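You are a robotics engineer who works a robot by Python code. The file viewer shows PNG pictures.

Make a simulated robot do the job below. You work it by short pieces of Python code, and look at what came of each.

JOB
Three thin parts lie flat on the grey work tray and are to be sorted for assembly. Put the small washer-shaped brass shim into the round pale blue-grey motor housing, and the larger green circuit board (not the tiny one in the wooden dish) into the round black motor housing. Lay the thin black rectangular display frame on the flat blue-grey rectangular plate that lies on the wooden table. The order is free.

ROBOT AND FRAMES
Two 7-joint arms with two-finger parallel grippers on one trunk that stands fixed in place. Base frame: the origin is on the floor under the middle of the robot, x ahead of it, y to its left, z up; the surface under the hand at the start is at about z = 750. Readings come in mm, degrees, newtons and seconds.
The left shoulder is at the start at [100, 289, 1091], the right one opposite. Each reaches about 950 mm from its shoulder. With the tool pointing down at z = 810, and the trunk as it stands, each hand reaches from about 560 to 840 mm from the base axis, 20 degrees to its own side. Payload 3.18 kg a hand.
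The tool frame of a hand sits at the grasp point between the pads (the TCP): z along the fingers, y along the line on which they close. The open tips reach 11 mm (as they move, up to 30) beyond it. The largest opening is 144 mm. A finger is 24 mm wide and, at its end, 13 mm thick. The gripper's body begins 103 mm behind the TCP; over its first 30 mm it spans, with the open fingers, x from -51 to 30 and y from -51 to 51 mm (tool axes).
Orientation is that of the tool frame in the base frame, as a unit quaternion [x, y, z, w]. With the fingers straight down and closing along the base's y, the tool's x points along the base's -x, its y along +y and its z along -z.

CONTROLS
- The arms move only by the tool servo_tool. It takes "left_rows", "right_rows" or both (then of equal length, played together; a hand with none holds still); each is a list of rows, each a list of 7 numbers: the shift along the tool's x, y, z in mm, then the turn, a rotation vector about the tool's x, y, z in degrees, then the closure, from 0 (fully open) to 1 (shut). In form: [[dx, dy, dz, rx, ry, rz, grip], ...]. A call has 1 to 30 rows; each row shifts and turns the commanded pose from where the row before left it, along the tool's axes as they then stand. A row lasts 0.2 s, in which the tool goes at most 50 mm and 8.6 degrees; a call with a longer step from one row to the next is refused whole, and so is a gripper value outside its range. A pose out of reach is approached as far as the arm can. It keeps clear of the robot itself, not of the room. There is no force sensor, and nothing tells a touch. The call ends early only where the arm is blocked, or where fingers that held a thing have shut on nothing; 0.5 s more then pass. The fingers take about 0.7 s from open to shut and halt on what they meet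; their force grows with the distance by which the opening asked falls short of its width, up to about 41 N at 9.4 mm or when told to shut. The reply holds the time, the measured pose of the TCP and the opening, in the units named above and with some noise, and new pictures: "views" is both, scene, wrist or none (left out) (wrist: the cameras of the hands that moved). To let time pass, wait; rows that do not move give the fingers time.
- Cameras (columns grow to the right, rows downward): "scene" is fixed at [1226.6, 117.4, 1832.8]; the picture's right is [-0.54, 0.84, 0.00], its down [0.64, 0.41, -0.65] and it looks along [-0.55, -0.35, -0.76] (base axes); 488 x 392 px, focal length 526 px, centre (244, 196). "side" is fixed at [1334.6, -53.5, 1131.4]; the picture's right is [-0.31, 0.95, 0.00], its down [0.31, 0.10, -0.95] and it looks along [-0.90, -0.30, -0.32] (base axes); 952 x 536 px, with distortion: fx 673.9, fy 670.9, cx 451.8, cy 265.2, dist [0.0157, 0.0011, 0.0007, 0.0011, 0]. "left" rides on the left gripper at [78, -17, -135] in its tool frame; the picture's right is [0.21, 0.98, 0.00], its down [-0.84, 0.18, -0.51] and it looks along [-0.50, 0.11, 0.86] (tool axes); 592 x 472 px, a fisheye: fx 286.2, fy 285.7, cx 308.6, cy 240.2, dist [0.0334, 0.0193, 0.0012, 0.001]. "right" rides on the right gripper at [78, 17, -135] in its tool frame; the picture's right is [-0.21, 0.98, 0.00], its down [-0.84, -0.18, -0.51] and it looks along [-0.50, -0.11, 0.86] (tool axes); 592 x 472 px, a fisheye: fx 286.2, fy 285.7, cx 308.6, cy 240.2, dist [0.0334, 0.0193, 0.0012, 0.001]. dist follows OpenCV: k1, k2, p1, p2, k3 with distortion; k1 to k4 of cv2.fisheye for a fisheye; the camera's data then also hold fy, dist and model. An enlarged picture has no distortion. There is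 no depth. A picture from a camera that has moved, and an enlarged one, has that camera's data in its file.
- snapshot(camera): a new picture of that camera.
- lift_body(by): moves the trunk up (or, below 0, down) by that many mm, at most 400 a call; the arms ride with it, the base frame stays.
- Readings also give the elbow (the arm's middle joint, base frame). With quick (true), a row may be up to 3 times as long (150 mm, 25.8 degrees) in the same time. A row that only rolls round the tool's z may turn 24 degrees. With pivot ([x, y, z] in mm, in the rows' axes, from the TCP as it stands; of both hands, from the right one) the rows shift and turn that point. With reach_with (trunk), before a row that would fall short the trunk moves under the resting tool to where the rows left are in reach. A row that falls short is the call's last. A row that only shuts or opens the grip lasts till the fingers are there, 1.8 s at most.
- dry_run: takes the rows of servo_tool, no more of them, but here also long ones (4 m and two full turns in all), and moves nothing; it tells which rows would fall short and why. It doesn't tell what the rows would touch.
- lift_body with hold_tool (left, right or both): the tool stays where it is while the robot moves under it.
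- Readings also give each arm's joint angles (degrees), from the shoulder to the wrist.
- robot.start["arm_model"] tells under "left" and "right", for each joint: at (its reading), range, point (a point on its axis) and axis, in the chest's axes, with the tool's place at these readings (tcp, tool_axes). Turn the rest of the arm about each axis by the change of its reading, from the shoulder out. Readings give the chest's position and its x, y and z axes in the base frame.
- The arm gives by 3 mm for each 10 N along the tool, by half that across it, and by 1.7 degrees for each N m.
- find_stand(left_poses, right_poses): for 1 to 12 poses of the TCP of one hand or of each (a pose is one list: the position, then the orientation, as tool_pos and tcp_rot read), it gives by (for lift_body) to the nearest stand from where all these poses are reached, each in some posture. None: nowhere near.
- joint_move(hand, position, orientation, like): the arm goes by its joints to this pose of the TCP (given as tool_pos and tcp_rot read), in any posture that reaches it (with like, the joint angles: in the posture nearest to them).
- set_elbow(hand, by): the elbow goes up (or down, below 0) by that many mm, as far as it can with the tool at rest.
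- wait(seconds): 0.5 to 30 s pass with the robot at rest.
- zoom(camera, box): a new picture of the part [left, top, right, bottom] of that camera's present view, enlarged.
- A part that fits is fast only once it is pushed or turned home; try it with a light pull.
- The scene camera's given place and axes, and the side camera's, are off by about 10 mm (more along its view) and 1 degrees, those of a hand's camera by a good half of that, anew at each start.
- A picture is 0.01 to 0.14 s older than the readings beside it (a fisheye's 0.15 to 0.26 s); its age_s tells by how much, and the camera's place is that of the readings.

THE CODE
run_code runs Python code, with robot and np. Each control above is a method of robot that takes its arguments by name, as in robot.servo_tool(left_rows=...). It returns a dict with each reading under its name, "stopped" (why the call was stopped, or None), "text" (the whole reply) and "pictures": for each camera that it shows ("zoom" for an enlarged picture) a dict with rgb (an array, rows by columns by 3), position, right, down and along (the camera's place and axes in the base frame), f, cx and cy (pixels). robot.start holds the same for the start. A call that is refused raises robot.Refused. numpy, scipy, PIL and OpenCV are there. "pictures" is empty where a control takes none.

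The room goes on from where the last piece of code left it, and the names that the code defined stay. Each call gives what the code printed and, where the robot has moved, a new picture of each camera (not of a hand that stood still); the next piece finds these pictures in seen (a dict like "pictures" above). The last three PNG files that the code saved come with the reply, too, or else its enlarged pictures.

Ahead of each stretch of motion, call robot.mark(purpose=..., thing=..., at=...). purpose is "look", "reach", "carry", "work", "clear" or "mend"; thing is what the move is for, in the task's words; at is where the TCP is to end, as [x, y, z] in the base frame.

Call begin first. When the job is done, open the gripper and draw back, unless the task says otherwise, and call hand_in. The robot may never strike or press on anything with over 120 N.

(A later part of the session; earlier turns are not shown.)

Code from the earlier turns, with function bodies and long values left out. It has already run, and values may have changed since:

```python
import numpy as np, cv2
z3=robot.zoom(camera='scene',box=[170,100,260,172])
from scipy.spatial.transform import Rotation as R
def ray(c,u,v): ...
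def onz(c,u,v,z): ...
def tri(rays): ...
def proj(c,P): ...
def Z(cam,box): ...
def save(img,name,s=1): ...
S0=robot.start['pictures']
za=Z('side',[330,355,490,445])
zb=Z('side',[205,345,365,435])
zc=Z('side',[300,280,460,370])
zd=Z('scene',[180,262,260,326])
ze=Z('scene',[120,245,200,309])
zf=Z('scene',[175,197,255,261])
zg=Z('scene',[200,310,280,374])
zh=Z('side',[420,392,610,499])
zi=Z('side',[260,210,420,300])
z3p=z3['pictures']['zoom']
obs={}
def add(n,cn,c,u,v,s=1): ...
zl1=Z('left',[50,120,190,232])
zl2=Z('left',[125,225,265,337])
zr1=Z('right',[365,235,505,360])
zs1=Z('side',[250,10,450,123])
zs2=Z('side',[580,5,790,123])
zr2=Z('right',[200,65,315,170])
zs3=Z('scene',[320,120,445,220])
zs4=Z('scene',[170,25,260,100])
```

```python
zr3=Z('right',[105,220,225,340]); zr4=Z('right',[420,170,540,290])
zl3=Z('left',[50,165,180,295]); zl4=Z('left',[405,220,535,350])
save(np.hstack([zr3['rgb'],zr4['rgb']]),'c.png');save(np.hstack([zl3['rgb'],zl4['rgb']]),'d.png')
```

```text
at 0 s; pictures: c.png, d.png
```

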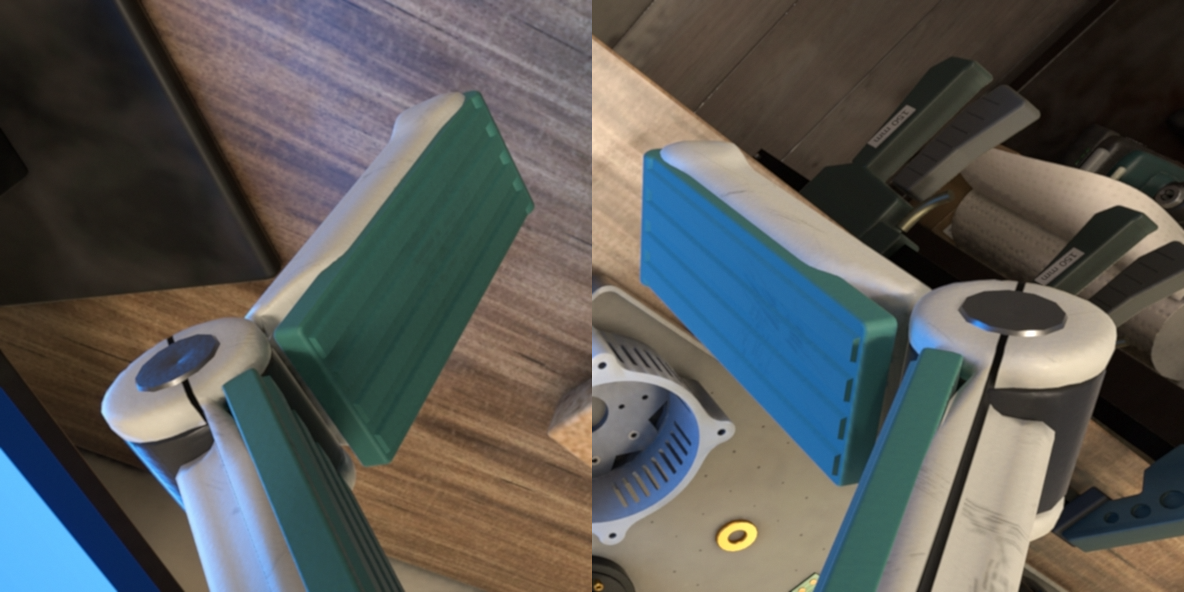

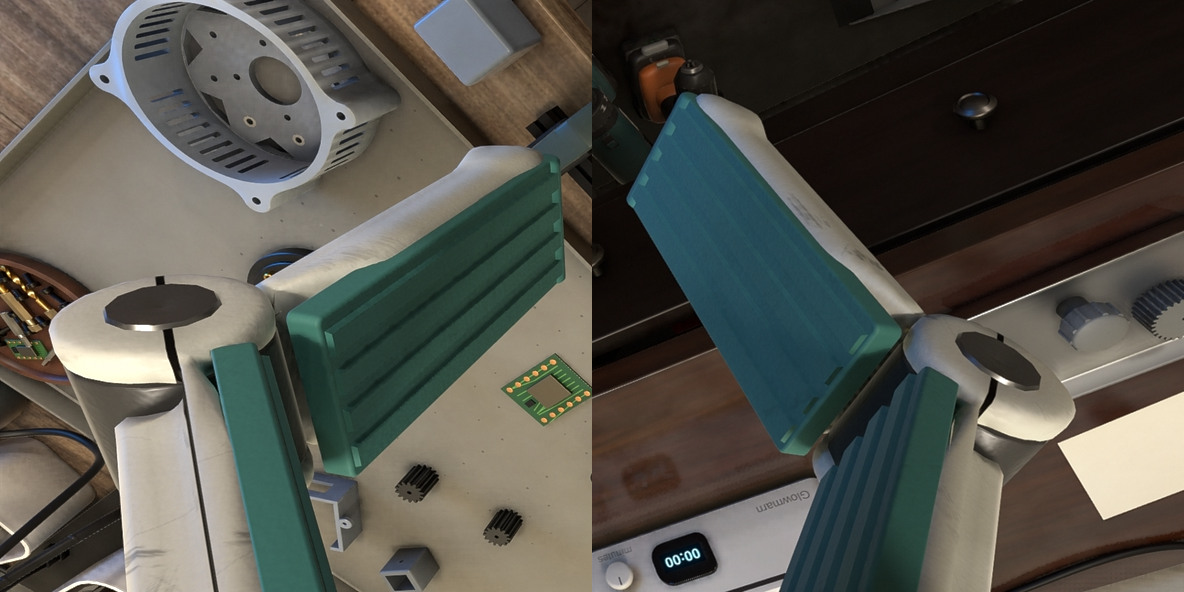

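```python
from scipy.optimize import least_squares
def pose(r,h): return np.array(r[h+'_tool_pos'],float),R.from_quat(r[h+'_tcp_rot'])
PL=pose(robot.start,'left');PR=pose(robot.start,'right')
gobs=[] # camname, cam, u, v, pose, landmark, sx, sy
def gadd(cn,c,u,v,P,lm,sx,sy,s=1): gobs.append((cn,c,u/s,v/s,P,lm,sx,sy))
gadd('side',zs1,213.5,293.5,PR,'cap',-1,-1);gadd('side',zs1,696,302,PR,'cap',-1,1)
gadd('side',zs2,116.5,223.5,PL,'cap',-1,-1);gadd('side',zs2,854,229.5,PL,'cap',-1,1)
gadd('scene',zs3,140,244,PL,'cap',-1,-1,2);gadd('scene',zs3,808,527,PL,'cap',-1,1,2)
gadd('scene',zs4,149,289,PR,'cap',-1,-1,2);gadd('scene',zs4,757,527,PR,'cap',-1,1,2)
gadd('right',zr3,176,361,PR,'cap',1,-1);gadd('right',zr4,1013-592,311,PR,'cap',1,1)
gadd('left',zl3,161,305,PL,'cap',1,-1);gadd('left',zl4,998-592,358,PL,'cap',1,1)
CN=['scene','side','left','right']
def camray_local(c,u,v):
    o,d=ray(c,u,v); M=np.array([c['right'],c['down'],c['along']],float).T
    return o,M,np.linalg.solve(M,d)
def corr(cn,c,C=None):
    C=CAL if C is None else C
    x=C[cn]; M=np.array([c['right'],c['down'],c['along']],float).T
    M2=M@R.from_rotvec(np.radians(x[:3])).as_matrix()
    d=dict(c); d['position']=np.array(c['position'])+M@x[3:]; d['right'],d['down'],d['along']=M2.T
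    return d
flat=[['dot1','dot2','dot3','dot4','dot5','dot6'],['g1','g2','g3','g4','k1','k2','k3','k4'],['p1','p2','p3','p4'],['frA','frB','frC','frD'],['pcbA','pcbB','pcbC','pcbD']]
LM0={'cap':[13,83,-43]}
def BA(verbose=True):
    names=[n for n in obs if len(obs[n])>1]
    P0=np.array([tri([ray(c,u,v) for _,c,u,v in obs[n]])[0] for n in names])
    O=[(i,CN.index(cn))+camray_local(c,u,v) for i,n in enumerate(names) for cn,c,u,v in obs[n]]
    G=[(CN.index(cn),)+camray_local(c,u,v)+(P,lm,sx,sy) for cn,c,u,v,P,lm,sx,sy in gobs]
    lms=list(LM0)
    # views of hand cameras (own small pose noise)
    vk=[];vid=[]
    for i,k,o,M,dl in O:
        if k<2: vid.append(-1);continue
        for j,(kk,oo) in enumerate(vk):
            if kk==k and np.linalg.norm(oo-o)<0.05: vid.append(j);break
        else: vk.append((k,o));vid.append(len(vk)-1)
    nl=3*len(lms);nv=6*len(vk)
    Oi=np.array([o[0] for o in O]);Ok=np.array([o[1] for o in O]);Oo=np.array([o[2] for o in O]);OM=np.array([o[3] for o in O]);Od=np.array([o[4] for o in O]);vid=np.array(vid)
    def f(x):
        C=x[:24].reshape(4,6);L=x[24:24+nl].reshape(-1,3);V=x[24+nl:24+nl+nv].reshape(-1,6);P=x[24+nl+nv:].reshape(-1,3)
        V0=np.vstack([V,np.zeros(6)])
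        X=C[Ok]+V0[vid]
        q=np.einsum('nij,ni->nj',OM,P[Oi]-Oo)-X[:,3:]
        d=R.from_rotvec(np.radians(X[:,:3])).apply(Od)
        r=[(np.cross(q,d)/0.3).ravel()]
        for k,o,M,dl,Pp,lm,sx,sy in G:
            p=Pp[0]+Pp[1].apply(L[lms.index(lm)]*[sx,sy,1])
            q=M.T@(p-o)-C[k,3:]
            r.append(np.cross(q,R.from_rotvec(np.radians(C[k,:3])).apply(dl))/0.5)
        r.append((C/np.array([[.7,.7,.7,7,7,14]]*2+[[.4,.4,.4,4,4,6]]*2)).ravel())
        r.append((V/np.array([.05,.05,.05,.3,.3,.3])).ravel())
        for g in flat:
            zz=np.array([P[names.index(n),2] for n in g if n in names]); r.append((zz-zz.mean())/0.25)
        return np.concatenate(r)
    x0=np.concatenate([np.zeros(24),np.ravel([LM0[l] for l in lms]),np.zeros(nv),P0.ravel()])
    s=least_squares(f,x0,loss='soft_l1',f_scale=2)
    x=s.x
    global CAL,PT,LM
    CAL={n:x[:24].reshape(4,6)[i] for i,n in enumerate(CN)}
    LM=dict(zip(lms,x[24:24+nl].reshape(-1,3)))
    PT=dict(zip(names,x[24+nl+nv:].reshape(-1,3)))
    cov=np.linalg.pinv(s.jac.T@s.jac); sd=np.sqrt(np.diag(cov))[24+nl+nv:].reshape(-1,3)
    if verbose:
        for n in CN: print(n,CAL[n].round(2))
        print(LM)
        res=np.linalg.norm(s.fun[:3*len(O)].reshape(-1,3),axis=1)*.3
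        for i,n in enumerate(names): print(n,PT[n].round(1),'sd',sd[i].round(1),'res',res[Oi==i].round(1))
        print('grip',(np.linalg.norm(s.fun[3*len(O):3*len(O)+3*len(G)].reshape(-1,3),axis=1)*.5).round(1))
BA()
```

```text
scene [ 0.4  -1.06 -0.47  1.25 -0.36 15.83]
side [-0.16 -0.16  0.07 -1.63  1.87  0.32]
left [-0.52  0.18 -0.21  2.64  2.78 12.81]
right [-0.37  0.24  0.1  -5.18  2.53 -6.29]
{'cap': array([ 13.22583828,  86.58060618, -52.06834724])}
shim [ 701.6 -318.9  756.2] sd [0.7 0.5 3.7] res [0.2 0.2 0.2]
pcbA [ 777.1 -306.8  754.3] sd [0.8 0.6 3.7] res [0.1 0.  0.1 0.2]
pcbB [ 741.9 -271.3  754.3] sd [0.7 0.5 3.7] res [0.3 0.1 0.3]
pcbD [ 802.6 -281.4  754.4] sd [0.8 0.6 3.7] res [0.1 0.3 0.3]
pad1 [ 776.3 -300.7  755.2] sd [0.8 0.6 3.7] res [0.1 0.1 0.3 0.2]
pad6 [ 747.9 -272.5  755.2] sd [0.7 0.5 3.7] res [0.  0.  0.1]
pad7 [ 796.5 -280.5  755.1] sd [0.8 0.6 3.7] res [0.1 0.1 0. ]
pad11 [ 773.9 -257.8  755. ] sd [0.8 0.5 3.7] res [0.1 0.1 0.1]
dot1 [ 710.7 -282.1  753.3] sd [0.8 0.5 3.7] res [0.1 0.1]
dot2 [ 724.3 -351.2  753.2] sd [0.8 0.6 3.7] res [0.2 0.1]
dot3 [ 765.8 -365.1  753.3] sd [0.8 0.7 3.7] res [0.1 0.1]
dot4 [ 710.8 -254.5  753.2] sd [0.8 0.5 3.7] res [0. 0.]
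dot5 [ 821.1 -309.8  753.3] sd [0.8 0.7 3.7] res [0. 0.]
dot6 [ 655.6 -309.6  753.2] sd [0.8 0.5 3.7] res [0. 0.]
pcbC [ 767.3 -246.2  754.1] sd [0.8 0.6 3.7] res [0.3 0.3]
frA [ 762.6 -458.2  762.6] sd [0.8 0.7 3.7] res [0.1 0. ]
frB [ 769.5 -421.4  762.6] sd [0.8 0.7 3.7] res [0.1 0.1]
frC [ 843.9 -436.   762.6] sd [0.8 0.7 3.7] res [0.1 0.1 0.1]
frD [ 836.8 -472.8  762.6] sd [0.7 0.7 3.7] res [0.2 0.1 0.1]
frCb [ 843.9 -436.1  753.7] sd [0.8 0.8 3.7] res [0. 0.]
nut1 [ 752.  -396.   768.6] sd [0.8 0.7 3.7] res [0. 0.]
nut2 [ 730.6 -386.1  768.6] sd [0.7 0.6 3.7] res [0. 0. 0.]
g1 [ 600.8 -456.5  790.3] sd [0.6 0.5 3.7] res [0.1 0.  0.  0.1]
g2 [ 544.7 -405.9  790.2] sd [0.6 0.5 3.7] res [0.1 0.1 0.2 0.1]
g3 [ 595.3 -349.7  790.2] sd [0.6 0.5 3.7] res [0.2 0.  0.1 0.2]
g4 [ 651.2 -400.3  790.3] sd [0.6 0.5 3.7] res [0.  0.1 0.  0.2]
k1 [ 806.6 -230.6  790.1] sd [0.8 0.5 3.7] res [0.1 0.2 0.3]
k2 [ 757.2 -173.6  790.2] sd [0.8 0.5 3.7] res [0.1 0.2 0.2]
k3 [ 814.  -124.   790.1] sd [0.9 0.5 3.7] res [0.1 0.3 0.5]
k4 [ 863.6 -181.1  790.2] sd [0.9 0.6 3.7] res [0.2 0.3 0.1]
kw [ 797.1 -198.6  771.3] sd [0.9 0.6 3.7] res [7.4 2.8 4.7]
kh [ 796.3 -176.1  766.3] sd [1.  0.6 3.8] res [ 4.8  1.9 16.9]
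p1 [ 298.9 -680.2  761.3] sd [0.8 0.7 3.7] res [0.1 0.3 0.2]
p2 [ 243.4 -624.7  761.2] sd [0.8 0.6 3.7] res [0.2 0.2 0.1]
p3 [ 313.4 -554.3  761.2] sd [0.7 0.5 3.7] res [0.1 0.3 0.2]
p4 [ 369.3 -610.2  761.2] sd [0.7 0.6 3.7] res [0.3 0.3 0.1]
grip [0.3 0.4 0.4 0.3 0.2 0.2 0.2 0.1 0.  0.2 0.1 0.1]
at 0 s; pictures: none, as the robot has not moved
```

```python
del obs['kw'],obs['kh']
BA()
def intool(cn,c,u,v,P,axis,val):
    o,d=ray(corr(cn,c),u,v); o=P[1].inv().apply(o-P[0]); d=P[1].inv().apply(d)
    return (o+d*(val-o[axis])/d[axis]).round(1)
print('R tips',intool('side',zs1,264,484,PR,0,-11),intool('side',zs1,300,477,PR,0,11),intool('side',zs1,248,485,PR,0,-10),intool('side',zs1,683,501,PR,0,-10))
for uv in [(128,472),(150,471),(158,462),(108,450),(160,240),(790,492),(762,491),(815,465),(755,480),(790,245),(838,390),(865,270),(894,230),(340,-15),(655,-15)]:
    print('L',uv,intool('side',zs2,*uv,PL,0,-11))
zt1=Z('side',[590,75,660,115]);zt2=Z('side',[720,78,790,118])
save(zt1['rgb'],'a.png');save(zt2['rgb'],'b.png')
```

```text
scene [ 0.37 -1.07 -0.46  1.37 -0.89 15.5 ]
side [-0.15 -0.14  0.09 -1.9   2.21  0.06]
left [-0.55  0.19 -0.16  2.45  2.8  12.98]
right [-0.36  0.22  0.11 -5.09  2.6  -6.14]
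{'cap': array([ 13.0625647 ,  86.6089823 , -51.96971516])}
shim [ 701.6 -319.   756. ] sd [0.7 0.5 3.7] res [0.1 0.2 0.2]
pcbA [ 777.2 -306.9  754.2] sd [0.7 0.6 3.7] res [0.1 0.1 0.2 0.2]
pcbB [ 742.1 -271.4  754.2] sd [0.7 0.5 3.7] res [0.2 0.  0.2]
pcbD [ 802.7 -281.5  754.3] sd [0.8 0.6 3.7] res [0.  0.3 0.2]
pad1 [ 776.4 -300.9  755. ] sd [0.7 0.6 3.7] res [0.1 0.1 0.2 0.1]
pad6 [ 748.  -272.6  755. ] sd [0.7 0.5 3.7] res [0.1 0.1 0.2]
pad7 [ 796.6 -280.6  755. ] sd [0.8 0.6 3.7] res [0.  0.1 0.1]
pad11 [ 774.  -257.9  754.8] sd [0.8 0.5 3.7] res [0.  0.1 0.1]
dot1 [ 710.6 -282.2  752.9] sd [0.8 0.5 3.7] res [0.1 0.1]
dot2 [ 724.3 -351.4  752.9] sd [0.8 0.6 3.7] res [0.1 0.1]
dot3 [ 765.7 -365.3  752.9] sd [0.7 0.7 3.7] res [0.1 0.1]
dot4 [ 710.7 -254.6  752.9] sd [0.8 0.5 3.7] res [0. 0.]
dot5 [ 821.1 -310.   752.9] sd [0.8 0.7 3.7] res [0. 0.]
dot6 [ 655.5 -309.7  752.9] sd [0.8 0.5 3.7] res [0. 0.]
pcbC [ 767.4 -246.3  754. ] sd [0.8 0.6 3.7] res [0.3 0.2]
frA [ 762.6 -458.4  762.4] sd [0.8 0.7 3.7] res [0. 0.]
frB [ 769.5 -421.6  762.3] sd [0.8 0.7 3.7] res [0. 0.]
frC [ 844.  -436.1  762.3] sd [0.8 0.7 3.7] res [0.1 0.1 0.1]
frD [ 836.9 -473.   762.3] sd [0.7 0.7 3.7] res [0.2 0.1 0.1]
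frCb [ 844.  -436.3  753.4] sd [0.8 0.8 3.7] res [0.1 0.1]
nut1 [ 751.9 -396.1  768.3] sd [0.8 0.7 3.7] res [0. 0.]
nut2 [ 730.6 -386.2  768.4] sd [0.7 0.6 3.7] res [0.  0.1 0. ]
g1 [ 600.8 -456.5  790.1] sd [0.6 0.5 3.7] res [0.1 0.  0.1 0.1]
g2 [ 544.8 -405.9  790.1] sd [0.6 0.4 3.7] res [0.1 0.1 0.2 0.1]
g3 [ 595.3 -349.8  790. ] sd [0.6 0.5 3.7] res [0.2 0.1 0.2 0.2]
g4 [ 651.3 -400.4  790.1] sd [0.6 0.5 3.7] res [0.  0.1 0.1 0.2]
k1 [ 806.8 -230.8  789.9] sd [0.8 0.5 3.7] res [0.  0.2 0.2]
k2 [ 757.3 -173.7  790.1] sd [0.8 0.5 3.7] res [0.1 0.1 0. ]
k3 [ 814.2 -124.1  790. ] sd [0.8 0.5 3.7] res [0.1 0.2 0.3]
k4 [ 863.8 -181.2  790. ] sd [0.9 0.6 3.7] res [0.2 0.1 0.1]
p1 [ 298.9 -680.2  761.2] sd [0.8 0.6 3.7] res [0.  0.3 0.2]
p2 [ 243.5 -624.6  761.1] sd [0.8 0.6 3.7] res [0.2 0.2 0.1]
p3 [ 313.4 -554.3  761.1] sd [0.7 0.5 3.7] res [0.1 0.3 0.2]
p4 [ 369.3 -610.2  761.1] sd [0.7 0.6 3.7] res [0.3 0.3 0.1]
grip [0.2 0.3 0.3 0.1 0.2 0.2 0.2 0.2 0.  0.2 0.1 0.1]
R tips [-11.  -74.2  10.1] [ 11.  -72.9  10. ] [-10.  -81.   10.7] [-10.   78.7  10.7]
L (128, 472) [-11.  -79.4   9.8]
L (150, 471) [-11.  -73.8   9.4]
L (158, 462) [-11.  -71.9   7. ]
L (108, 450) [-11.  -85.    4.4]
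L (160, 240) [-11.  -75.6 -48.3]
L (790, 492) [-11.   80.7   9.8]
L (762, 491) [-11.   74.3   9.7]
L (815, 465) [-11.   85.5   3.1]
L (755, 480) [-11.   72.4   7.1]
L (790, 245) [-11.   73.1 -48.3]
L (838, 390) [-11.   88.3 -14.8]
L (865, 270) [-11.   90.4 -42.8]
L (894, 230) [-11.   95.5 -52. ]
L (340, -15) [ -11.   -36.8 -108.4]
L (655, -15) [ -11.    35.6 -107.3]
at 0 s; pictures: a.png, b.png
```

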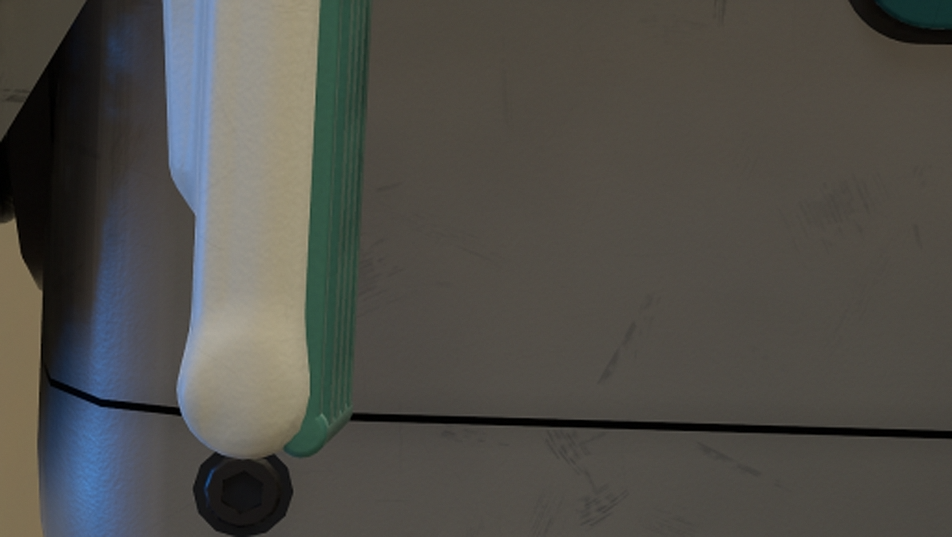

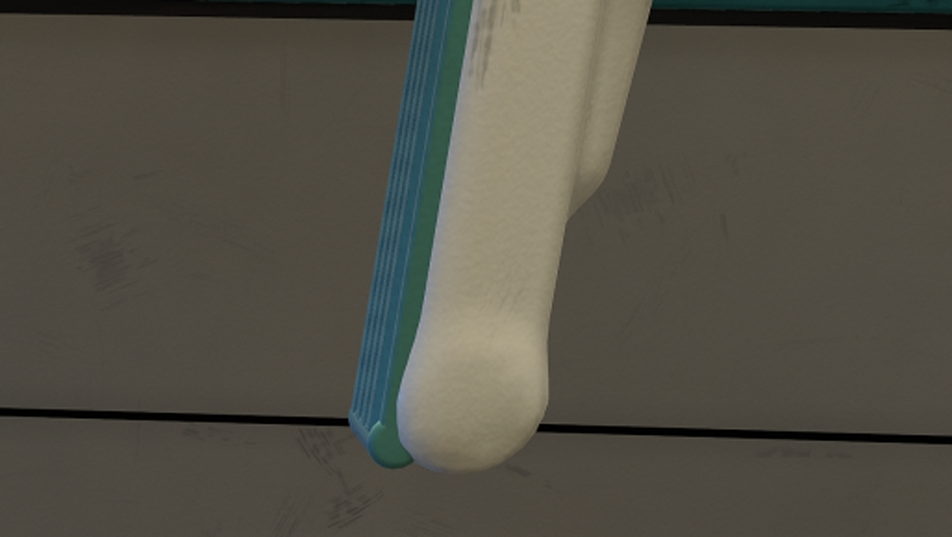

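```python
def W(cn,c,u,v,z,s=1): return onz(corr(cn,c),u/s,v/s,z)
def circ(P):
    P=np.array(P)[:,:2];A=np.c_[2*P,np.ones(len(P))];s=np.linalg.lstsq(A,(P**2).sum(1),rcond=None)[0]
    r=np.sqrt(s[2]+s[0]**2+s[1]**2);return s[:2].round(1),round(r,2),(np.linalg.norm(P-s[:2],axis=1)-r).round(1)
GC=np.mean([PT['g%d'%i] for i in (1,2,3,4)],0);KC=np.mean([PT['k%d'%i] for i in (1,2,3,4)],0)
print(GC,KC)
print('shim',circ([W('scene',zd,*uv,756,2) for uv in [(383,207),(494,205),(438,158),(438,255)]]))
print('grey rim',circ([W('scene',zf,*uv,790,2) for uv in [(236,360),(661,350),(450,184),(450,520),(300,478),(600,472)]]))
print('grey rim side',circ([W('side',zc,*uv,790) for uv in [(265,185),(663,168),(470,101),(450,254)]]))
print('black rim',circ([W('scene',zg,*uv,790,2) for uv in [(235,360),(736,355),(485,125),(490,595)]]))
print('black rim side',circ([W('side',zh,*uv,790) for uv in [(204,160),(678,175),(440,41),(450,299)]]))
for z in (754,756,758):
    print(z,'grey hole',circ([W('scene',zf,*uv,z,2) for uv in [(398,447),(518,445),(458,398),(458,494)]]),'black hole',circ([W('scene',zg,*uv,z,2) for uv in [(417,440),(557,437),(487,372),(487,505)]]))
FC=np.mean([PT['fr'+k] for k in 'ABCD'],0);BC=np.mean([PT['pcb'+k] for k in 'ABCD'],0);PC=np.mean([PT['p%d'%i] for i in (1,2,3,4)],0)
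def ang(v): return np.degrees(np.arctan2(v[1],v[0]))
print(FC,ang(PT['frC']-PT['frB']+PT['frD']-PT['frA']),BC,ang(PT['pcbA']-PT['pcbB']+PT['pcbD']-PT['pcbC']),PC,ang(PT['p3']-PT['p2']+PT['p4']-PT['p1']))
R0=R.from_quat([0,1,0,0])
def Q(psi): return R.from_euler('z',psi,degrees=True)*R0
def PP(p,psi): return list(map(float,p))+list(map(float,Q(psi).as_quat()))
poses=[PP([702,-319,782],-20),PP([598,-403,787],-20),PP([772,-277,782],-45),PP([810,-177,787],-45),PP([810,-177,850],-45),PP([803,-447,784],-11),PP([803,-447,860],-11),PP([306,-617,792],45),PP([306,-617,880],45)]
print(robot.find_stand(right_poses=poses)['text'])
for p in poses: print(np.round(p[:3]),robot.find_stand(right_poses=[p])['text'])
```

```text
[ 598.03618992 -403.17373321  790.07709278] [ 810.51649816 -177.43599947  790.00506502]
shim (array([ 701.7, -318.7]), np.float64(10.86), array([-0.1, -0.1,  0.1,  0.1]))
grey rim (array([ 598.1, -402.8]), np.float64(43.37), array([ 0.1, -0.5,  0.1, -0.4, -0.1,  0.8]))
grey rim side (array([ 597.9, -403.3]), np.float64(43.29), array([ 0.,  0., -0., -0.]))
black rim (array([ 810.8, -177.3]), np.float64(43.29), array([-0.1, -0.1,  0.1,  0.1]))
black rim side (array([ 810.8, -177.2]), np.float64(43.06), array([ 0.1,  0.1, -0.1, -0.1]))
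754 grey hole (array([ 596.2, -404.6]), np.float64(12.47), array([ 0.,  0., -0., -0.])) black hole (array([ 809.7, -178.3]), np.float64(12.43), array([-0.1, -0.1,  0.1,  0.1]))
756 grey hole (array([ 597.4, -403.7]), np.float64(12.44), array([ 0.,  0., -0., -0.])) black hole (array([ 810.4, -177.8]), np.float64(12.41), array([-0.1, -0.1,  0.1,  0.1]))
758 grey hole (array([ 598.5, -402.7]), np.float64(12.42), array([ 0.,  0., -0., -0.])) black hole (array([ 811.2, -177.2]), np.float64(12.38), array([-0.1, -0.1,  0.1,  0.1]))
[ 803.24843881 -447.27384895  762.33596301] -11.103619608810641 [ 772.31908645 -276.52085808  754.17224591] -45.11933794078081 [ 306.29394791 -617.33848417  761.12010786] 45.001821390091955
by: None
[ 702. -319.  782.] by: -100.0
[ 598. -403.  787.] by: 0.0
[ 772. -277.  782.] by: -100.0
[ 810. -177.  787.] by: -100.0
[ 810. -177.  850.] by: -100.0
[ 803. -447.  784.] by: -100.0
[ 803. -447.  860.] by: None
[ 306. -617.  792.] by: 0.0
[ 306. -617.  880.] by: 0.0
at 0 s; pictures: scene, side
```

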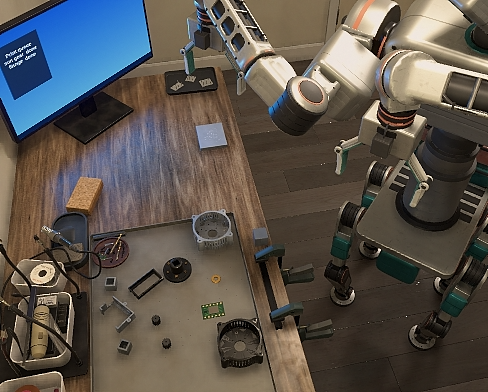

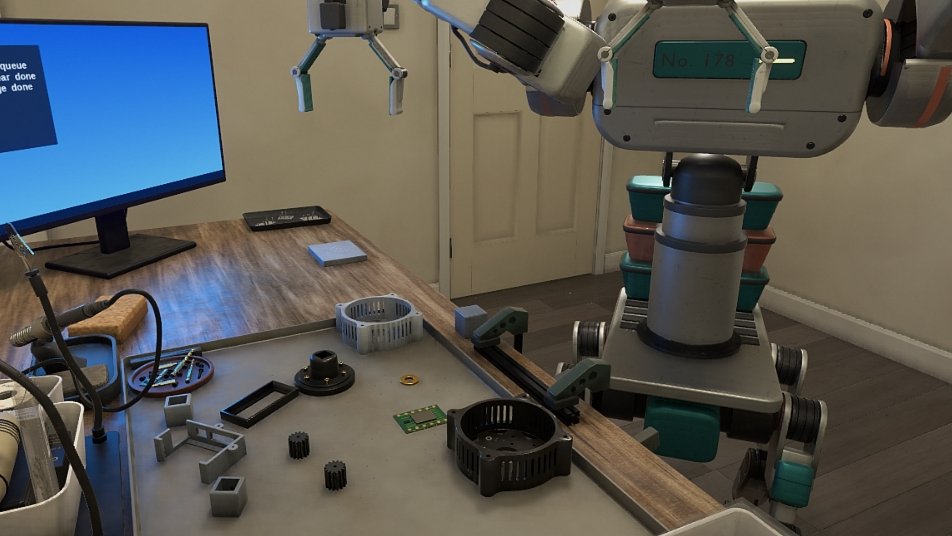

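```python
def rows_from(P0,poses,grips):
    rows=[];p,r=P0
    for (p2,r2),g in zip(poses,grips):
        rows.append([float(x) for x in np.r_[r.inv().apply(np.array(p2,float)-p),np.degrees((r.inv()*r2).as_rotvec()),g]]);p,r=np.array(p2,float),r2
    return rows
for wp in ([([702,-319,840],-20),([702,-319,782],-20)],[([702,-319,840],20),([702,-319,782],20)],[([772,-277,840],-45),([772,-277,782],-45),([810,-177,840],-45)],[([702,-319,840],-20),([803,-447,784],-11)]):
    print(robot.dry_run(right_rows=rows_from(PR,[(p,Q(a)) for p,a in wp],[.7]*len(wp)))['text'],'\n')
for z in (790,800,810,820,830,840,850): print(z,robot.find_stand(right_poses=[PP([803,-447,z],-11)])['text'])
for x in (810,820,830,840,850): print(x,robot.find_stand(right_poses=[PP([x,-447,784],-11)])['text'])
AM=robot.start['arm_model']
def FK(q,h='right',chest=None):
    m=AM[h];T=np.eye(4);pts=[]
    for i in range(7):
        p=np.array(m['point'][i]);a=np.array(m['axis'][i]);a=a/np.linalg.norm(a)
        pts.append((T@np.r_[p,1])[:3])
        Rm=R.from_rotvec(a*np.radians(q[i]-m['at'][i])).as_matrix();Ti=np.eye(4);Ti[:3,:3]=Rm;Ti[:3,3]=p-Rm@p;T=T@Ti
    pts.append((T@np.r_[m['tcp'],1])[:3]);Rt=T[:3,:3]@np.array(m['tool_axes']).T
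    pts=np.array(pts)
    if chest is not None:
        A=np.array(chest['chest axes']).T;pts=pts@A.T+chest['chest position'];Rt=A@Rt
    return pts,Rt
print(FK(robot.start['right_joint angles'],'right',robot.start))
print(FK(robot.start['left_joint angles'],'left',robot.start))
```

```text
right hand would fall short: row 1, 2 (row 1: the arm would meet the robot's body; short by 398.0 mm and 17.0 degrees; another posture of the arm reaches the last pose; with reach_with the robot looks for a place from which the rows are in reach) 

right hand would fall short: row 1, 2 (row 1: the arm would meet the robot's body; short by 407.0 mm and 18.0 degrees; another posture of the arm reaches the last pose; with reach_with the robot looks for a place from which the rows are in reach) 

right hand would fall short: row 1, 2, 3 (row 1: the arm would meet the robot's body; short by 483.0 mm and 41.0 degrees; the last pose is in reach with the trunk moved by -150.0 mm; with reach_with the robot looks for a place from which the rows are in reach) 

right hand would fall short: row 1, 2 (row 1: the arm would meet the robot's body; short by 398.0 mm and 17.0 degrees; the last pose is in reach with the trunk moved by -150.0 mm; with reach_with the robot looks for a place from which the rows are in reach) 

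790 by: -100.0
800 by: -100.0
810 by: -100.0
820 by: -100.0
830 by: -100.0
840 by: -100.0
850 by: -100.0
810 by: -100.0
820 by: None
830 by: None
840 by: None
850 by: None
(array([[ 100.10624   , -215.392     , 1091.018     ],
       [ 100.13544   , -288.392     , 1091.018     ],
       [ 207.76767266, -272.18530434, 1099.82113426],
       [ 461.85255358, -261.67244182, 1135.35500407],
       [ 447.19536557, -360.58663405, 1185.9388889 ],
       [ 355.92766088, -551.04643181, 1273.13966175],
       [ 355.87247053, -551.02920607, 1218.15606136],
       [ 355.66736086, -550.86779897, 1022.11175817]]), array([[-9.99964825e-01,  3.12911633e-04, -1.15250194e-03],
       [ 2.70490584e-04,  9.99999960e-01,  4.13269656e-04],
       [ 1.15263921e-03,  4.59143780e-04, -9.99964684e-01]]))
(array([[  99.93376   ,  215.808     , 1091.018     ],
       [  99.90456   ,  288.808     , 1091.018     ],
       [ 192.14107266,  291.68423355, 1149.47241279],
       [ 409.24749303,  267.26438075, 1284.19951096],
       [ 453.46407333,  166.02790322, 1302.60572056],
       [ 492.23649168,  -59.11685582, 1306.12616694],
       [ 492.28495745,  -59.10650452, 1251.11864723],
       [ 492.41856013,  -59.16967091, 1055.09962997]]), array([[-1.00000493e+00, -2.90405362e-03,  3.98508329e-04],
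       [-2.87791035e-03,  9.99996545e-01, -2.12593152e-04],
       [-3.98341842e-04, -2.52424932e-04, -1.00000841e+00]]))
at 0 s; pictures: scene, side
```

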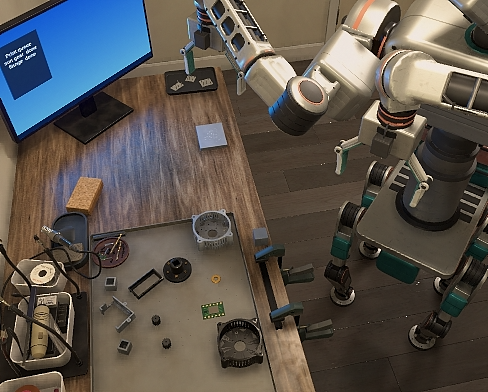

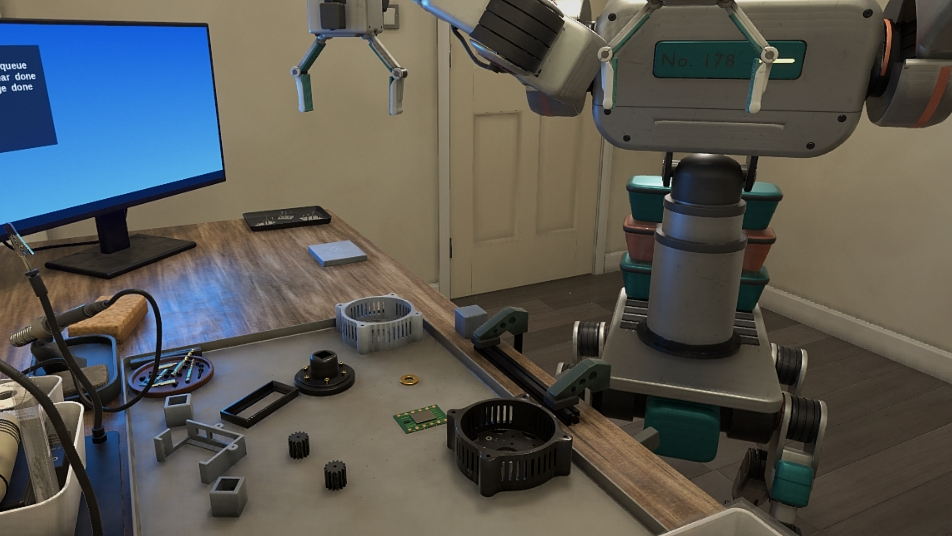

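```python
for lp in ([480,100,1054],[450,200,1054]):
  for wp in ([([702,-319,840],-20),([702,-319,782],-20)],[([702,-319,840],20),([702,-319,782],20)]):
    print(robot.dry_run(left_rows=rows_from(PL,[(lp,PL[1])]*2,[0,0]),right_rows=rows_from(PR,[(p,Q(a)) for p,a in wp],[.7]*len(wp)))['text'],'\n')
for z in (600,700,784,850,950):
    out=[]
    for x in range(700,880,20):
        out.append((x,robot.find_stand(right_poses=[PP([x,-289,z],0)])['by']))
    print(z,out)
```

```text
right hand would fall short: row 1, 2 (row 1: the arm would meet the robot's body; short by 398.0 mm and 17.0 degrees; another posture of the arm reaches the last pose; with reach_with the robot looks for a place from which the rows are in reach) 

right hand would fall short: row 1, 2 (row 1: the arm would meet the robot's body; short by 407.0 mm and 18.0 degrees; another posture of the arm reaches the last pose; with reach_with the robot looks for a place from which the rows are in reach) 

right hand would fall short: row 1, 2 (row 1: the arm would meet the robot's body; short by 398.0 mm and 17.0 degrees; another posture of the arm reaches the last pose; with reach_with the robot looks for a place from which the rows are in reach) 

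right hand would fall short: row 1, 2 (row 1: the arm would meet the robot's body; short by 407.0 mm and 18.0 degrees; another posture of the arm reaches the last pose; with reach_with the robot looks for a place from which the rows are in reach) 

600 [(700, -100.0), (720, -100.0), (740, -100.0), (760, -100.0), (780, -100.0), (800, -100.0), (820, -100.0), (840, None), (860, None)]
700 [(700, -100.0), (720, -100.0), (740, -100.0), (760, -100.0), (780, -100.0), (800, -100.0), (820, -100.0), (840, None), (860, None)]
784 [(700, -100.0), (720, -100.0), (740, -100.0), (760, -100.0), (780, -100.0), (800, -100.0), (820, -100.0), (840, None), (860, None)]
850 [(700, -100.0), (720, -100.0), (740, -100.0), (760, -100.0), (780, -100.0), (800, -100.0), (820, -100.0), (840, None), (860, None)]
950 [(700, -100.0), (720, -100.0), (740, -100.0), (760, -100.0), (780, -100.0), (800, None), (820, None), (840, None), (860, None)]
at 0 s; pictures: scene, side
```

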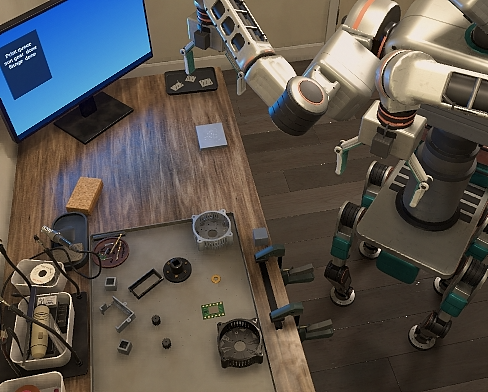

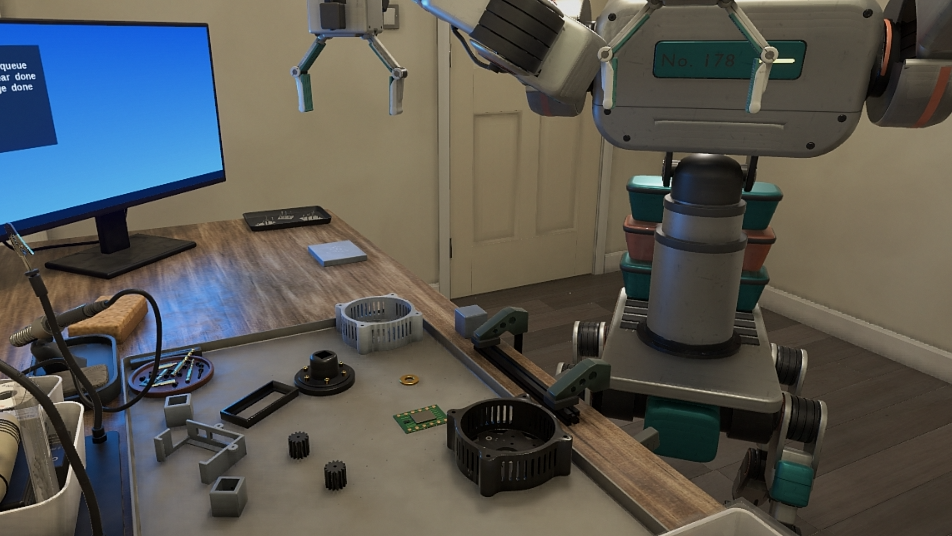

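```python
for d in ([200,0,0],[400,0,-100],[0,150,0],[0,0,-150],[100,0,-150],[200,50,-100],[200,130,0],[300,100,-150]):
    r=robot.dry_run(right_rows=rows_from(PR,[(PR[0]+d,PR[1])],[0]));print(d,r['text'])
print({k:v for k,v in r.items() if k!='pictures'})
print([ (x,robot.find_stand(right_poses=[PP([x,-289,784],0)])['by']) for x in range(600,720,20)])
RNG=np.array(AM['right']['range'])
def chest_for(by):
    L=337.;th=np.arccos((L*np.cos(np.radians(13.83))+by)/L)
    return {'chest position':[L*np.sin(th),0.2,1095.8+by],'chest axes':[[np.cos(th),0,-np.sin(th)],[0,1,0],[np.sin(th),0,np.cos(th)]]}
def IK(p,r,ch,q0,j3=None):
    def f(q):
        pts,Rt=FK(q,'right',ch)
        e=[pts[-1]-p,5*np.degrees((R.from_matrix(Rt)*r.inv()).as_rotvec()),0.002*(q-q0)]
        if j3 is not None:e.append([q[2]-j3])
        return np.concatenate(e)
    s=least_squares(f,np.array(q0,float));return s.x,s.cost
for nm,p,psi in [('shim',[702,-319,782],0),('grey',[598,-403,787],0),('black',[810,-177,787],-45),('frame',[803,-447,784],-11),('plate',[306,-617,792],45)]:
  for by in (0,-40):
    print(nm,by)
    for j3 in (90,60,30,0,-30,-60,-90,-120):
        q,c=IK(np.array(p),Q(psi),chest_for(by),np.array([70,10,j3,80,j3,110,0]),j3)
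        print('  ',q.round(),round(c,1),FK(q,'right',chest_for(by))[0][3].round(),'OK' if ((q>RNG[:,0])&(q<RNG[:,1])).all() and c<1 else '')
print('table edge',[W('scene',S0['scene'],*uv,750).round() for uv in [(219,70),(262,210),(310,380)]])
print('clamps',[tri([ray(corr('scene',S0['scene']),*a),ray(corr('side',S0['side']),*b)]) for a,b in [((283,248),(522,308)),((302,305),(604,360)),((152,53),(226,178))]])
```

```text
[200, 0, 0] every row is in reach
[400, 0, -100] right hand would fall short: row 1 (row 1: the arm is stretched; short by 10.0 mm and 0.0 degrees; the last pose is in reach with the trunk moved by -50.0 mm; with reach_with the robot looks for a place from which the rows are in reach)
[0, 150, 0] right hand would fall short: row 1 (row 1: the arm would meet the robot's body; short by 120.0 mm and 0.0 degrees; another posture of the arm reaches the last pose; with reach_with the robot looks for a place from which the rows are in reach)
[0, 0, -150] every row is in reach
[100, 0, -150] every row is in reach
[200, 50, -100] right hand would fall short: row 1 (row 1: the arm would meet the robot's body; short by 130.0 mm and 0.0 degrees; another posture of the arm reaches the last pose; with reach_with the robot looks for a place from which the rows are in reach)
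[200, 130, 0] right hand would fall short: row 1 (row 1: the arm would meet the robot's body; short by 189.0 mm and 0.0 degrees; another posture of the arm reaches the last pose; with reach_with the robot looks for a place from which the rows are in reach)
[300, 100, -150] right hand would fall short: row 1 (row 1: the arm would meet the robot's body; short by 272.0 mm and 0.0 degrees; another posture of the arm reaches the last pose; with reach_with the robot looks for a place from which the rows are in reach)
{'stopped': None, 'text': "right hand would fall short: row 1 (row 1: the arm would meet the robot's body; short by 272.0 mm and 0.0 degrees; another posture of the arm reaches the last pose; with reach_with the robot looks for a place from which the rows are in reach)", 'right hand would fall short': "row 1 (row 1: the arm would meet the robot's body; short by 272.0 mm and 0.0 degrees; another posture of the arm reaches the last pose; with reach_with the robot looks for a place from which the rows are in reach)"}
[(600, 0.0), (620, 0.0), (640, 0.0), (660, 0.0), (680, -100.0), (700, -100.0)]
shim 0
   [ 98. -31.  90.  71.  61. 104. 107.] 0.0 [ 426. -126. 1060.] 
   [ 82. -27.  60.  71. -20. 234.   8.] 0.0 [ 417. -145.  981.] 
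   [ 69. -15.  30.  71.  29. 205.  42.] 0.0 [ 408. -207.  912.] 
   [ 65.   6.  -3.  70.  97. 180.  91.] 32.2 [ 400. -323.  886.] 
   [ 69.  22. -30.  71. 103. 209.  83.] 0.1 [ 398. -410.  918.] 
   [  82.   33.  -60.   71. -156.  124. -192.] 0.1 [ 402. -466.  987.] 
   [  98.   37.  -90.   71. -125.  103. -178.] 0.1 [ 408. -483. 1061.] 
   [ 115.   33. -120.   71.  -97.   84. -172.] 0.1 [ 416. -466. 1135.] OK
shim -40
   [120. -43.  90.  97.  56. 108.  91.] 0.0 [ 481.  -64. 1038.] 
   [ 99. -38.  60.  97. -23. 224.  -1.] 0.0 [478. -83. 944.] 
   [ 86. -30.  39.  98.  31. 180.  45.] 47.9 [ 472. -124.  875.] 
   [ 84. -29.  36.  98.  33. 180.  47.] 727.9 [ 466. -126.  864.] 
   [ 81. -29.  33.  99.  35. 180.  48.] 2211.9 [ 460. -129.  853.] 
   [  99.   46.  -60.   97. -153.  132. -183.] 0.1 [ 451. -531.  955.] 
   [ 120.   50.  -90.   97. -126.  108. -167.] 0.1 [ 452. -546. 1039.] OK
   [ 141.   46. -120.   97. -103.   87. -159.] 0.1 [ 455. -531. 1123.] OK
grey 0
   [ 98. -33.  90.  96.  62. 106.  83.] 0.0 [ 421. -117. 1057.] 
   [ 76. -28.  60.  96.  62. 137.  70.] 0.0 [ 403. -142.  950.] 
   [ 64. -19.  41.  97.  40. 180.  41.] 64.5 [ 384. -189.  883.] 
   [ 62. -18.  38.  97.  42. 180.  43.] 792.0 [ 377. -193.  873.] 
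   [ 59. -17.  34.  97.  45. 180.  46.] 2324.3 [ 370. -199.  862.] 
   [  76.   56.  -60.   96. -146.  121. -186.] 0.1 [ 309. -573.  999.] 
   [  98.   59.  -90.   96. -126.  103. -174.] 0.1 [ 314. -583. 1068.] 
   [ 119.   56. -120.   96. -108.   86. -168.] 0.1 [ 324. -573. 1137.] OK
grey -40
   [121. -39.  90. 117.  56. 109.  67.] 0.0 [ 495.  -82. 1040.] 
   [ 95. -34.  60. 117. -17. 213. -16.] 0.0 [ 485. -108.  919.] 
   [ 86. -30.  49. 117.  20. 180.  19.] 196.2 [ 473. -129.  873.] 
   [ 84. -30.  46. 118.  21. 180.  21.] 1174.6 [ 467. -128.  864.] 
   [ 82. -30.  44. 118.  22. 180.  22.] 2971.7 [ 459. -126.  854.] 
   [  95.   69.  -60.  117. -138.  123. -177.] 0.1 [ 342. -618.  989.] 
   [ 120.   71.  -90.  117. -126.  108. -169.] 0.1 [ 341. -622. 1043.] OK
   [ 146.   69. -120.  117. -114.   95. -163.] 0.1 [ 344. -618. 1096.] OK
black 0
   [100. -14.  90.  10.  59. 101. 197.] 88.4 [ 460. -232. 1064.] 
   [ 97. -13.  60.  10. -28. 255.  82.] 88.2 [ 460. -232. 1064.] 
   [ 95. -11.  30.  10. 114. 107. 197.] 88.3 [ 460. -232. 1064.] 
   [ 95.  -9.  -0.  10.  33. 252.  89.] 88.2 [ 460. -232. 1064.] 
   [  95.   -6.  -30.   10. -297.  252. -269.] 88.5 [ 460. -232. 1064.] 
   [  97.   -5.  -60.   10. -154.  105. -155.] 88.3 [ 460. -232. 1064.] 
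   [  99.   -4.  -90.   10. -240.  259. -269.] 88.3 [ 460. -232. 1064.] 
   [ 102.   -5. -120.   10.  -91.   98. -151.] 88.3 [ 460. -232. 1064.] 
black -40
   [121. -41.  90.  64.  55. 109. 167.] 0.1 [ 489.  -73. 1042.] 
   [106. -38.  60.  64. -24. 232.  70.] 0.1 [490. -87. 978.] 
   [ 94. -28.  30.  64.  72. 153. 148.] 0.1 [ 498. -131.  918.] 
   [142. -11.  -0. -44.  26. 281.  76.] 0.1 [ 517. -219. 1200.] 
   [  94.    5.  -30.   64. -252.  195. -212.] 0.2 [ 529. -305.  902.] 
   [ 106.   17.  -60.   64. -247.  227. -226.] 0.2 [ 541. -367.  964.] 
   [ 121.   20.  -90.   64. -236.  251. -236.] 0.2 [ 545. -387. 1041.] 
   [ 136.   17. -120.   64.  -91.   88. -120.] 0.0 [ 543. -367. 1119.] OK
frame 0
   [ 99.   8.  90.  10.  60. 101. 142.] 112.4 [ 455. -369. 1062.] 
   [ 97.   8.  60.  10.  89. 104. 141.] 112.4 [ 455. -369. 1062.] 
   [ 95.  10.  30.  10.   6. 253.  30.] 112.3 [ 455. -369. 1062.] 
   [ 94.  13.  -0.  10. 148. 108. 144.] 112.4 [ 455. -369. 1062.] 
   [ 95.  15. -30.  10. 178. 107. 147.] 112.4 [ 455. -369. 1062.] 
   [  97.   17.  -60.   10. -151.  104. -210.] 112.4 [ 455. -369. 1062.] 
   [  99.   18.  -90.   10. -121.  100. -207.] 112.4 [ 455. -369. 1062.] 
   [ 102.   17. -120.   10.  -90.   97. -207.] 112.4 [ 455. -369. 1062.] 
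frame -40
   [121. -16.  90.  63.  56. 109. 109.] 0.0 [ 552. -221. 1039.] OK
   [106. -12.  60.  63. -14. 227.  17.] 0.0 [ 546. -242.  961.] 
   [ 94.   0.  30.  63.  44. 196.  55.] 0.0 [ 528. -304.  900.] 
   [ 90.  19.  -3.  62. 105. 180.  94.] 16.4 [ 503. -404.  890.] 
   [ 94.  32. -30.  63. 165. 149. 138.] 0.1 [ 485. -470.  923.] 
   [ 106.   42.  -60.   63. -245.  234. -288.] 0.3 [ 476. -511.  981.] 
   [ 121.   45.  -90.   63. -125.  108. -185.] 0.1 [ 474. -522. 1041.] 
   [ 286.  192. -120.   63. -374.  227. -343.] 0.6 [ 546. -242.  961.] 
plate 0
   [ 91.  -1.  90. 123.  60. 120. -27.] 0.0 [ 455. -316. 1008.] OK
   [ 68.   2.  75. 123.  25. 180. -68.] 121.0 [ 399. -331.  885.] 
   [ 67.   1.  74. 123.  25. 180. -67.] 1008.9 [ 396. -327.  881.] 
   [ 66.   1.  73. 123.  25. 180. -66.] 2758.4 [ 394. -324.  877.] 
   [ 65.   0.  71. 123.  26. 180. -64.] 5368.6 [ 391. -320.  873.] 
   [-38. 166. -60. 123.  58.  47.   6.] 0.1 [ 381. -404. 1294.] 
   [  91.  115.  -90.  123. -119.   92.  116.] 0.1 [ -22. -632. 1120.] OK
   [ 142.  122. -120.  123. -151.  130.   92.] 0.1 [ -24. -611.  973.] OK
plate -40
   [120.  10.  90. 131.  55. 111. -42.] 0.0 [ 547. -381. 1038.] OK
   [ 93.  12.  79. 131.  12. 180. -92.] 194.5 [ 502. -393.  881.] 
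   [ 92.  11.  78. 131.  12. 180. -91.] 1208.9 [ 503. -390.  880.] 
   [ 92.  11.  77. 131.  11. 180. -91.] 3090.9 [ 504. -386.  879.] 
   [ 92.  10.  76. 131.  11. 180. -90.] 5840.4 [ 504. -383.  878.] 
   [ 30. 149. -68. 131. -35.  26.  84.] 32.4 [ 211. -498. 1344.] 
   [ 120.  132.  -90.  131. -124.  108.   99.] 0.1 [ -29. -578. 1050.] OK
   [ 163.  136. -105.  131. -193.  180. -320.] 115.6 [  17. -562.  879.] 
table edge [array([  16., -795.,  750.]), array([ 460., -342.,  750.]), array([791., -16., 750.])]
clamps [(array([ 569.05096064, -217.71739171,  803.72263803]), [1.6506696468339588, 1.650669646833996]), (array([ 674.81963083, -105.8209296 ,  800.68316498]), [0.8401364996015251, 0.8401364996016134]), (array([ 164.46267104, -947.18400638,  845.12749378]), [2.31092137575693, 2.3109213757569096])]
at 0 s; pictures: scene, side
```

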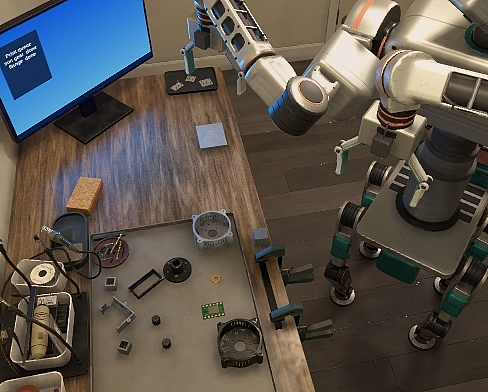

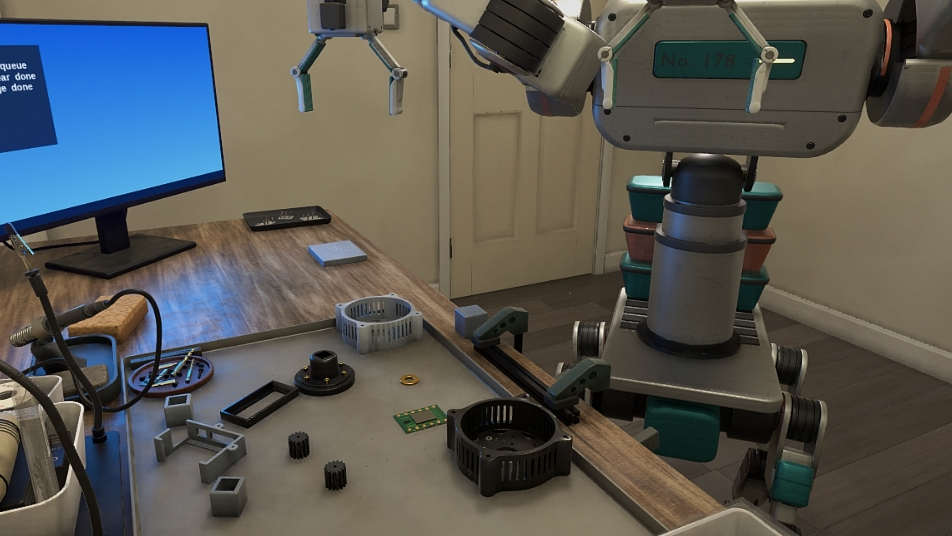

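```python
zw=Z('scene',[225,0,375,120]); save(zw['rgb'],'a.png',2)
print('wall floor line side',[W('side',S0['side'],*uv,0).round() for uv in [(452,299),(592,273),(620,268),(760,305),(950,385)]])
print('wall floor line scene',[W('scene',S0['scene'],*uv,0).round() for uv in [(225,70),(290,62),(315,58)]])
q0=np.array(robot.start['right_joint angles'])
for by in (0,-40):
  ch=chest_for(by)
  qs,_=IK(PR[0]+[0,0,by],PR[1],ch,q0)
  for psi in (-30,-70,-110,-157):
    for j3 in (-80,-100):
        q,c=IK(np.array([702,-319,860]),Q(psi),ch,np.array([110,40,j3,80,-120,100,-170-psi]),j3)
        T=np.array([FK(qs+(q-qs)*t,'right',ch)[0][-1] for t in np.linspace(0,1,21)])
        u=(T[-1]-T[0]);u/=np.linalg.norm(u)
        print(by,psi,qs.round(),q.round(),round(c,1),'dev',np.linalg.norm(np.cross(T-T[0],u),axis=1).max().round())
```

```text
wall floor line side [array([-1332.,  -947.,     0.]), array([-1879.,  -397.,     0.]), array([-1999.,  -272.,     0.]), array([-1686.,   351.,     0.]), array([-1119.,   884.,     0.])]
wall floor line scene [array([ -843., -1401.,    -0.]), array([-1115., -1124.,     0.]), array([-1230., -1020.,     0.])]
0 -30 [108.  -8.  62. 119.  11. 147.   5.] [ 100.   37.  -80.   72. -136.  119. -156.] 0.0 dev 510.0
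0 -30 [108.  -8.  62. 119.  11. 147.   5.] [ 111.   37. -100.   72. -116.  105. -149.] 0.0 dev 549.0
0 -70 [108.  -8.  62. 119.  11. 147.   5.] [ 100.   37.  -80.   72. -136.  119. -116.] 0.0 dev 510.0
0 -70 [108.  -8.  62. 119.  11. 147.   5.] [ 111.   37. -100.   72. -116.  105. -109.] 0.0 dev 549.0
0 -110 [108.  -8.  62. 119.  11. 147.   5.] [ 100.   37.  -80.   72. -136.  119.  -76.] 0.0 dev 510.0
0 -110 [108.  -8.  62. 119.  11. 147.   5.] [ 111.   37. -100.   72. -116.  105.  -69.] 0.0 dev 549.0
0 -157 [108.  -8.  62. 119.  11. 147.   5.] [ 100.   37.  -80.   72. -136.  119.  -29.] 0.0 dev 510.0
0 -157 [108.  -8.  62. 119.  11. 147.   5.] [ 111.   37. -100.   72. -116.  105.  -22.] 0.0 dev 549.0
-40 -30 [129.  -1.  59. 128.   9. 140.  -8.] [ 122.   49.  -80.   96. -132.  125. -146.] 0.0 dev 431.0
-40 -30 [129.  -1.  59. 128.   9. 140.  -8.] [ 136.   49. -100.   96. -116.  109. -139.] 0.0 dev 465.0
-40 -70 [129.  -1.  59. 128.   9. 140.  -8.] [ 122.   49.  -80.   96. -132.  125. -106.] 0.0 dev 431.0
-40 -70 [129.  -1.  59. 128.   9. 140.  -8.] [ 136.   49. -100.   96. -116.  109.  -99.] 0.0 dev 465.0
-40 -110 [129.  -1.  59. 128.   9. 140.  -8.] [ 122.   49.  -80.   96. -132.  125.  -66.] 0.0 dev 431.0
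-40 -110 [129.  -1.  59. 128.   9. 140.  -8.] [ 136.   49. -100.   96. -116.  109.  -59.] 0.0 dev 465.0
-40 -157 [129.  -1.  59. 128.   9. 140.  -8.] [ 122.   49.  -80.   96. -132.  125.  -19.] 0.0 dev 431.0
-40 -157 [129.  -1.  59. 128.   9. 140.  -8.] [ 136.   49. -100.   96. -116.  109.  -12.] 0.0 dev 465.0
at 0 s; pictures: a.png
```

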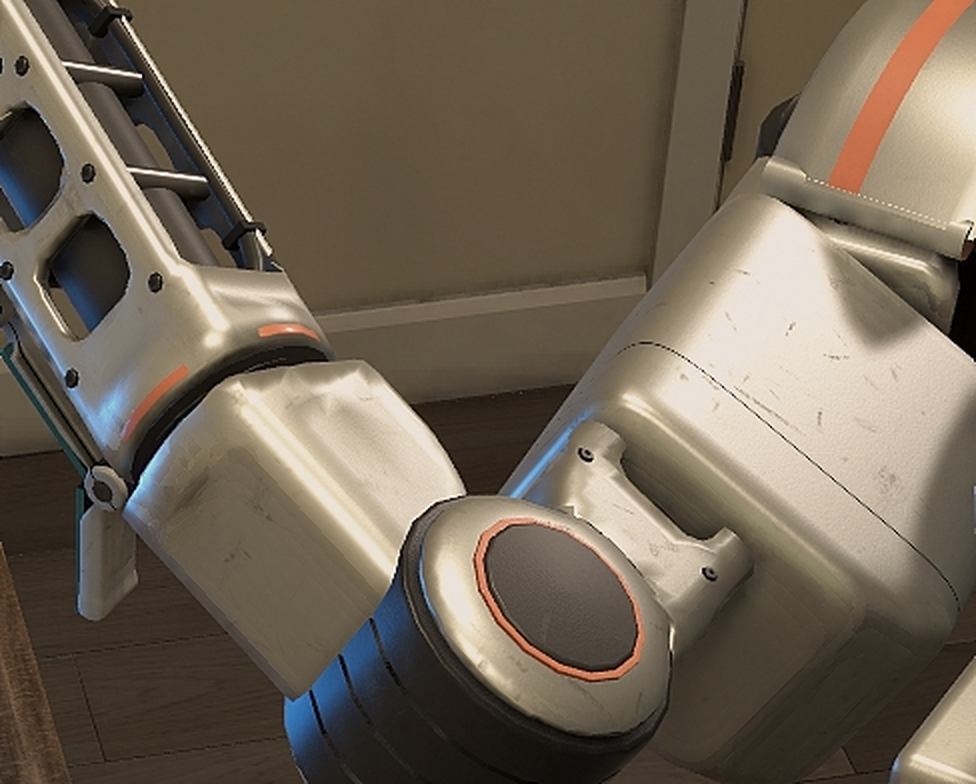

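```python
print('monitor',W('scene',S0['scene'],18,143,845).round(),W('scene',S0['scene'],152,55,845).round())
print('helper',tri([ray(corr('scene',S0['scene']),45,228),ray(corr('side',S0['side']),12,228)]))
SH=np.array([701.7,-318.9])
mon=W('scene',S0['scene'],18,143,845)
if mon[1]<-800:
    q,c=IK(np.array([*SH,910]),Q(190),robot.start,np.array([110,40,-90,80,-120,100,0]),-90);print(q.round())
    robot.mark(purpose='reach',thing='brass shim',at=[701.7,-318.9,782])
    try:
        r=robot.joint_move(hand='right',position=[701.7,-318.9,910],orientation=[float(x) for x in Q(190).as_quat()],like=[float(x) for x in q]);print(r['text'])
    except robot.Refused as e: print('refused',e)
```

```text
monitor [ 689. -982.  845.] [ 173. -943.  845.]
helper (array([ 900.43465669, -608.71210269,  962.56025269]), [8.298758759382912, 8.29875875938293])
[ 110.   37.  -90.   71. -126.  117.  -15.]
t: 6.6
left_tool_pos: [492.4, -59.8, 1054.1]
left_tcp_rot: [-0.001, 1.0, 0.0, 0.001]
left_gripper_width: 144.1
left_joint angles: [136.1, 1.5, -94.5, 82.9, -93.4, 110.6, -135.5]
left_elbow: [409.3, 265.3, 1285.7]
right_tool_pos: [701.5, -318.3, 910.7]
right_tcp_rot: [0.996, 0.089, 0.0, 0.0]
right_gripper_width: 144.1
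right_joint angles: [109.3, 36.6, -88.1, 70.6, -128.0, 119.1, -16.3]
right_elbow: [408.9, -482.4, 1122.5]
trunk travel left (down, up): [-175.0, 195.0]
chest position: [80.3, 0.3, 1096.1]
chest axes: [[0.9713, 0.0, -0.238], [0.0, 1.0, -0.0001], [0.238, 0.0001, 0.9713]]
at 7 s; pictures: scene, right, side
```

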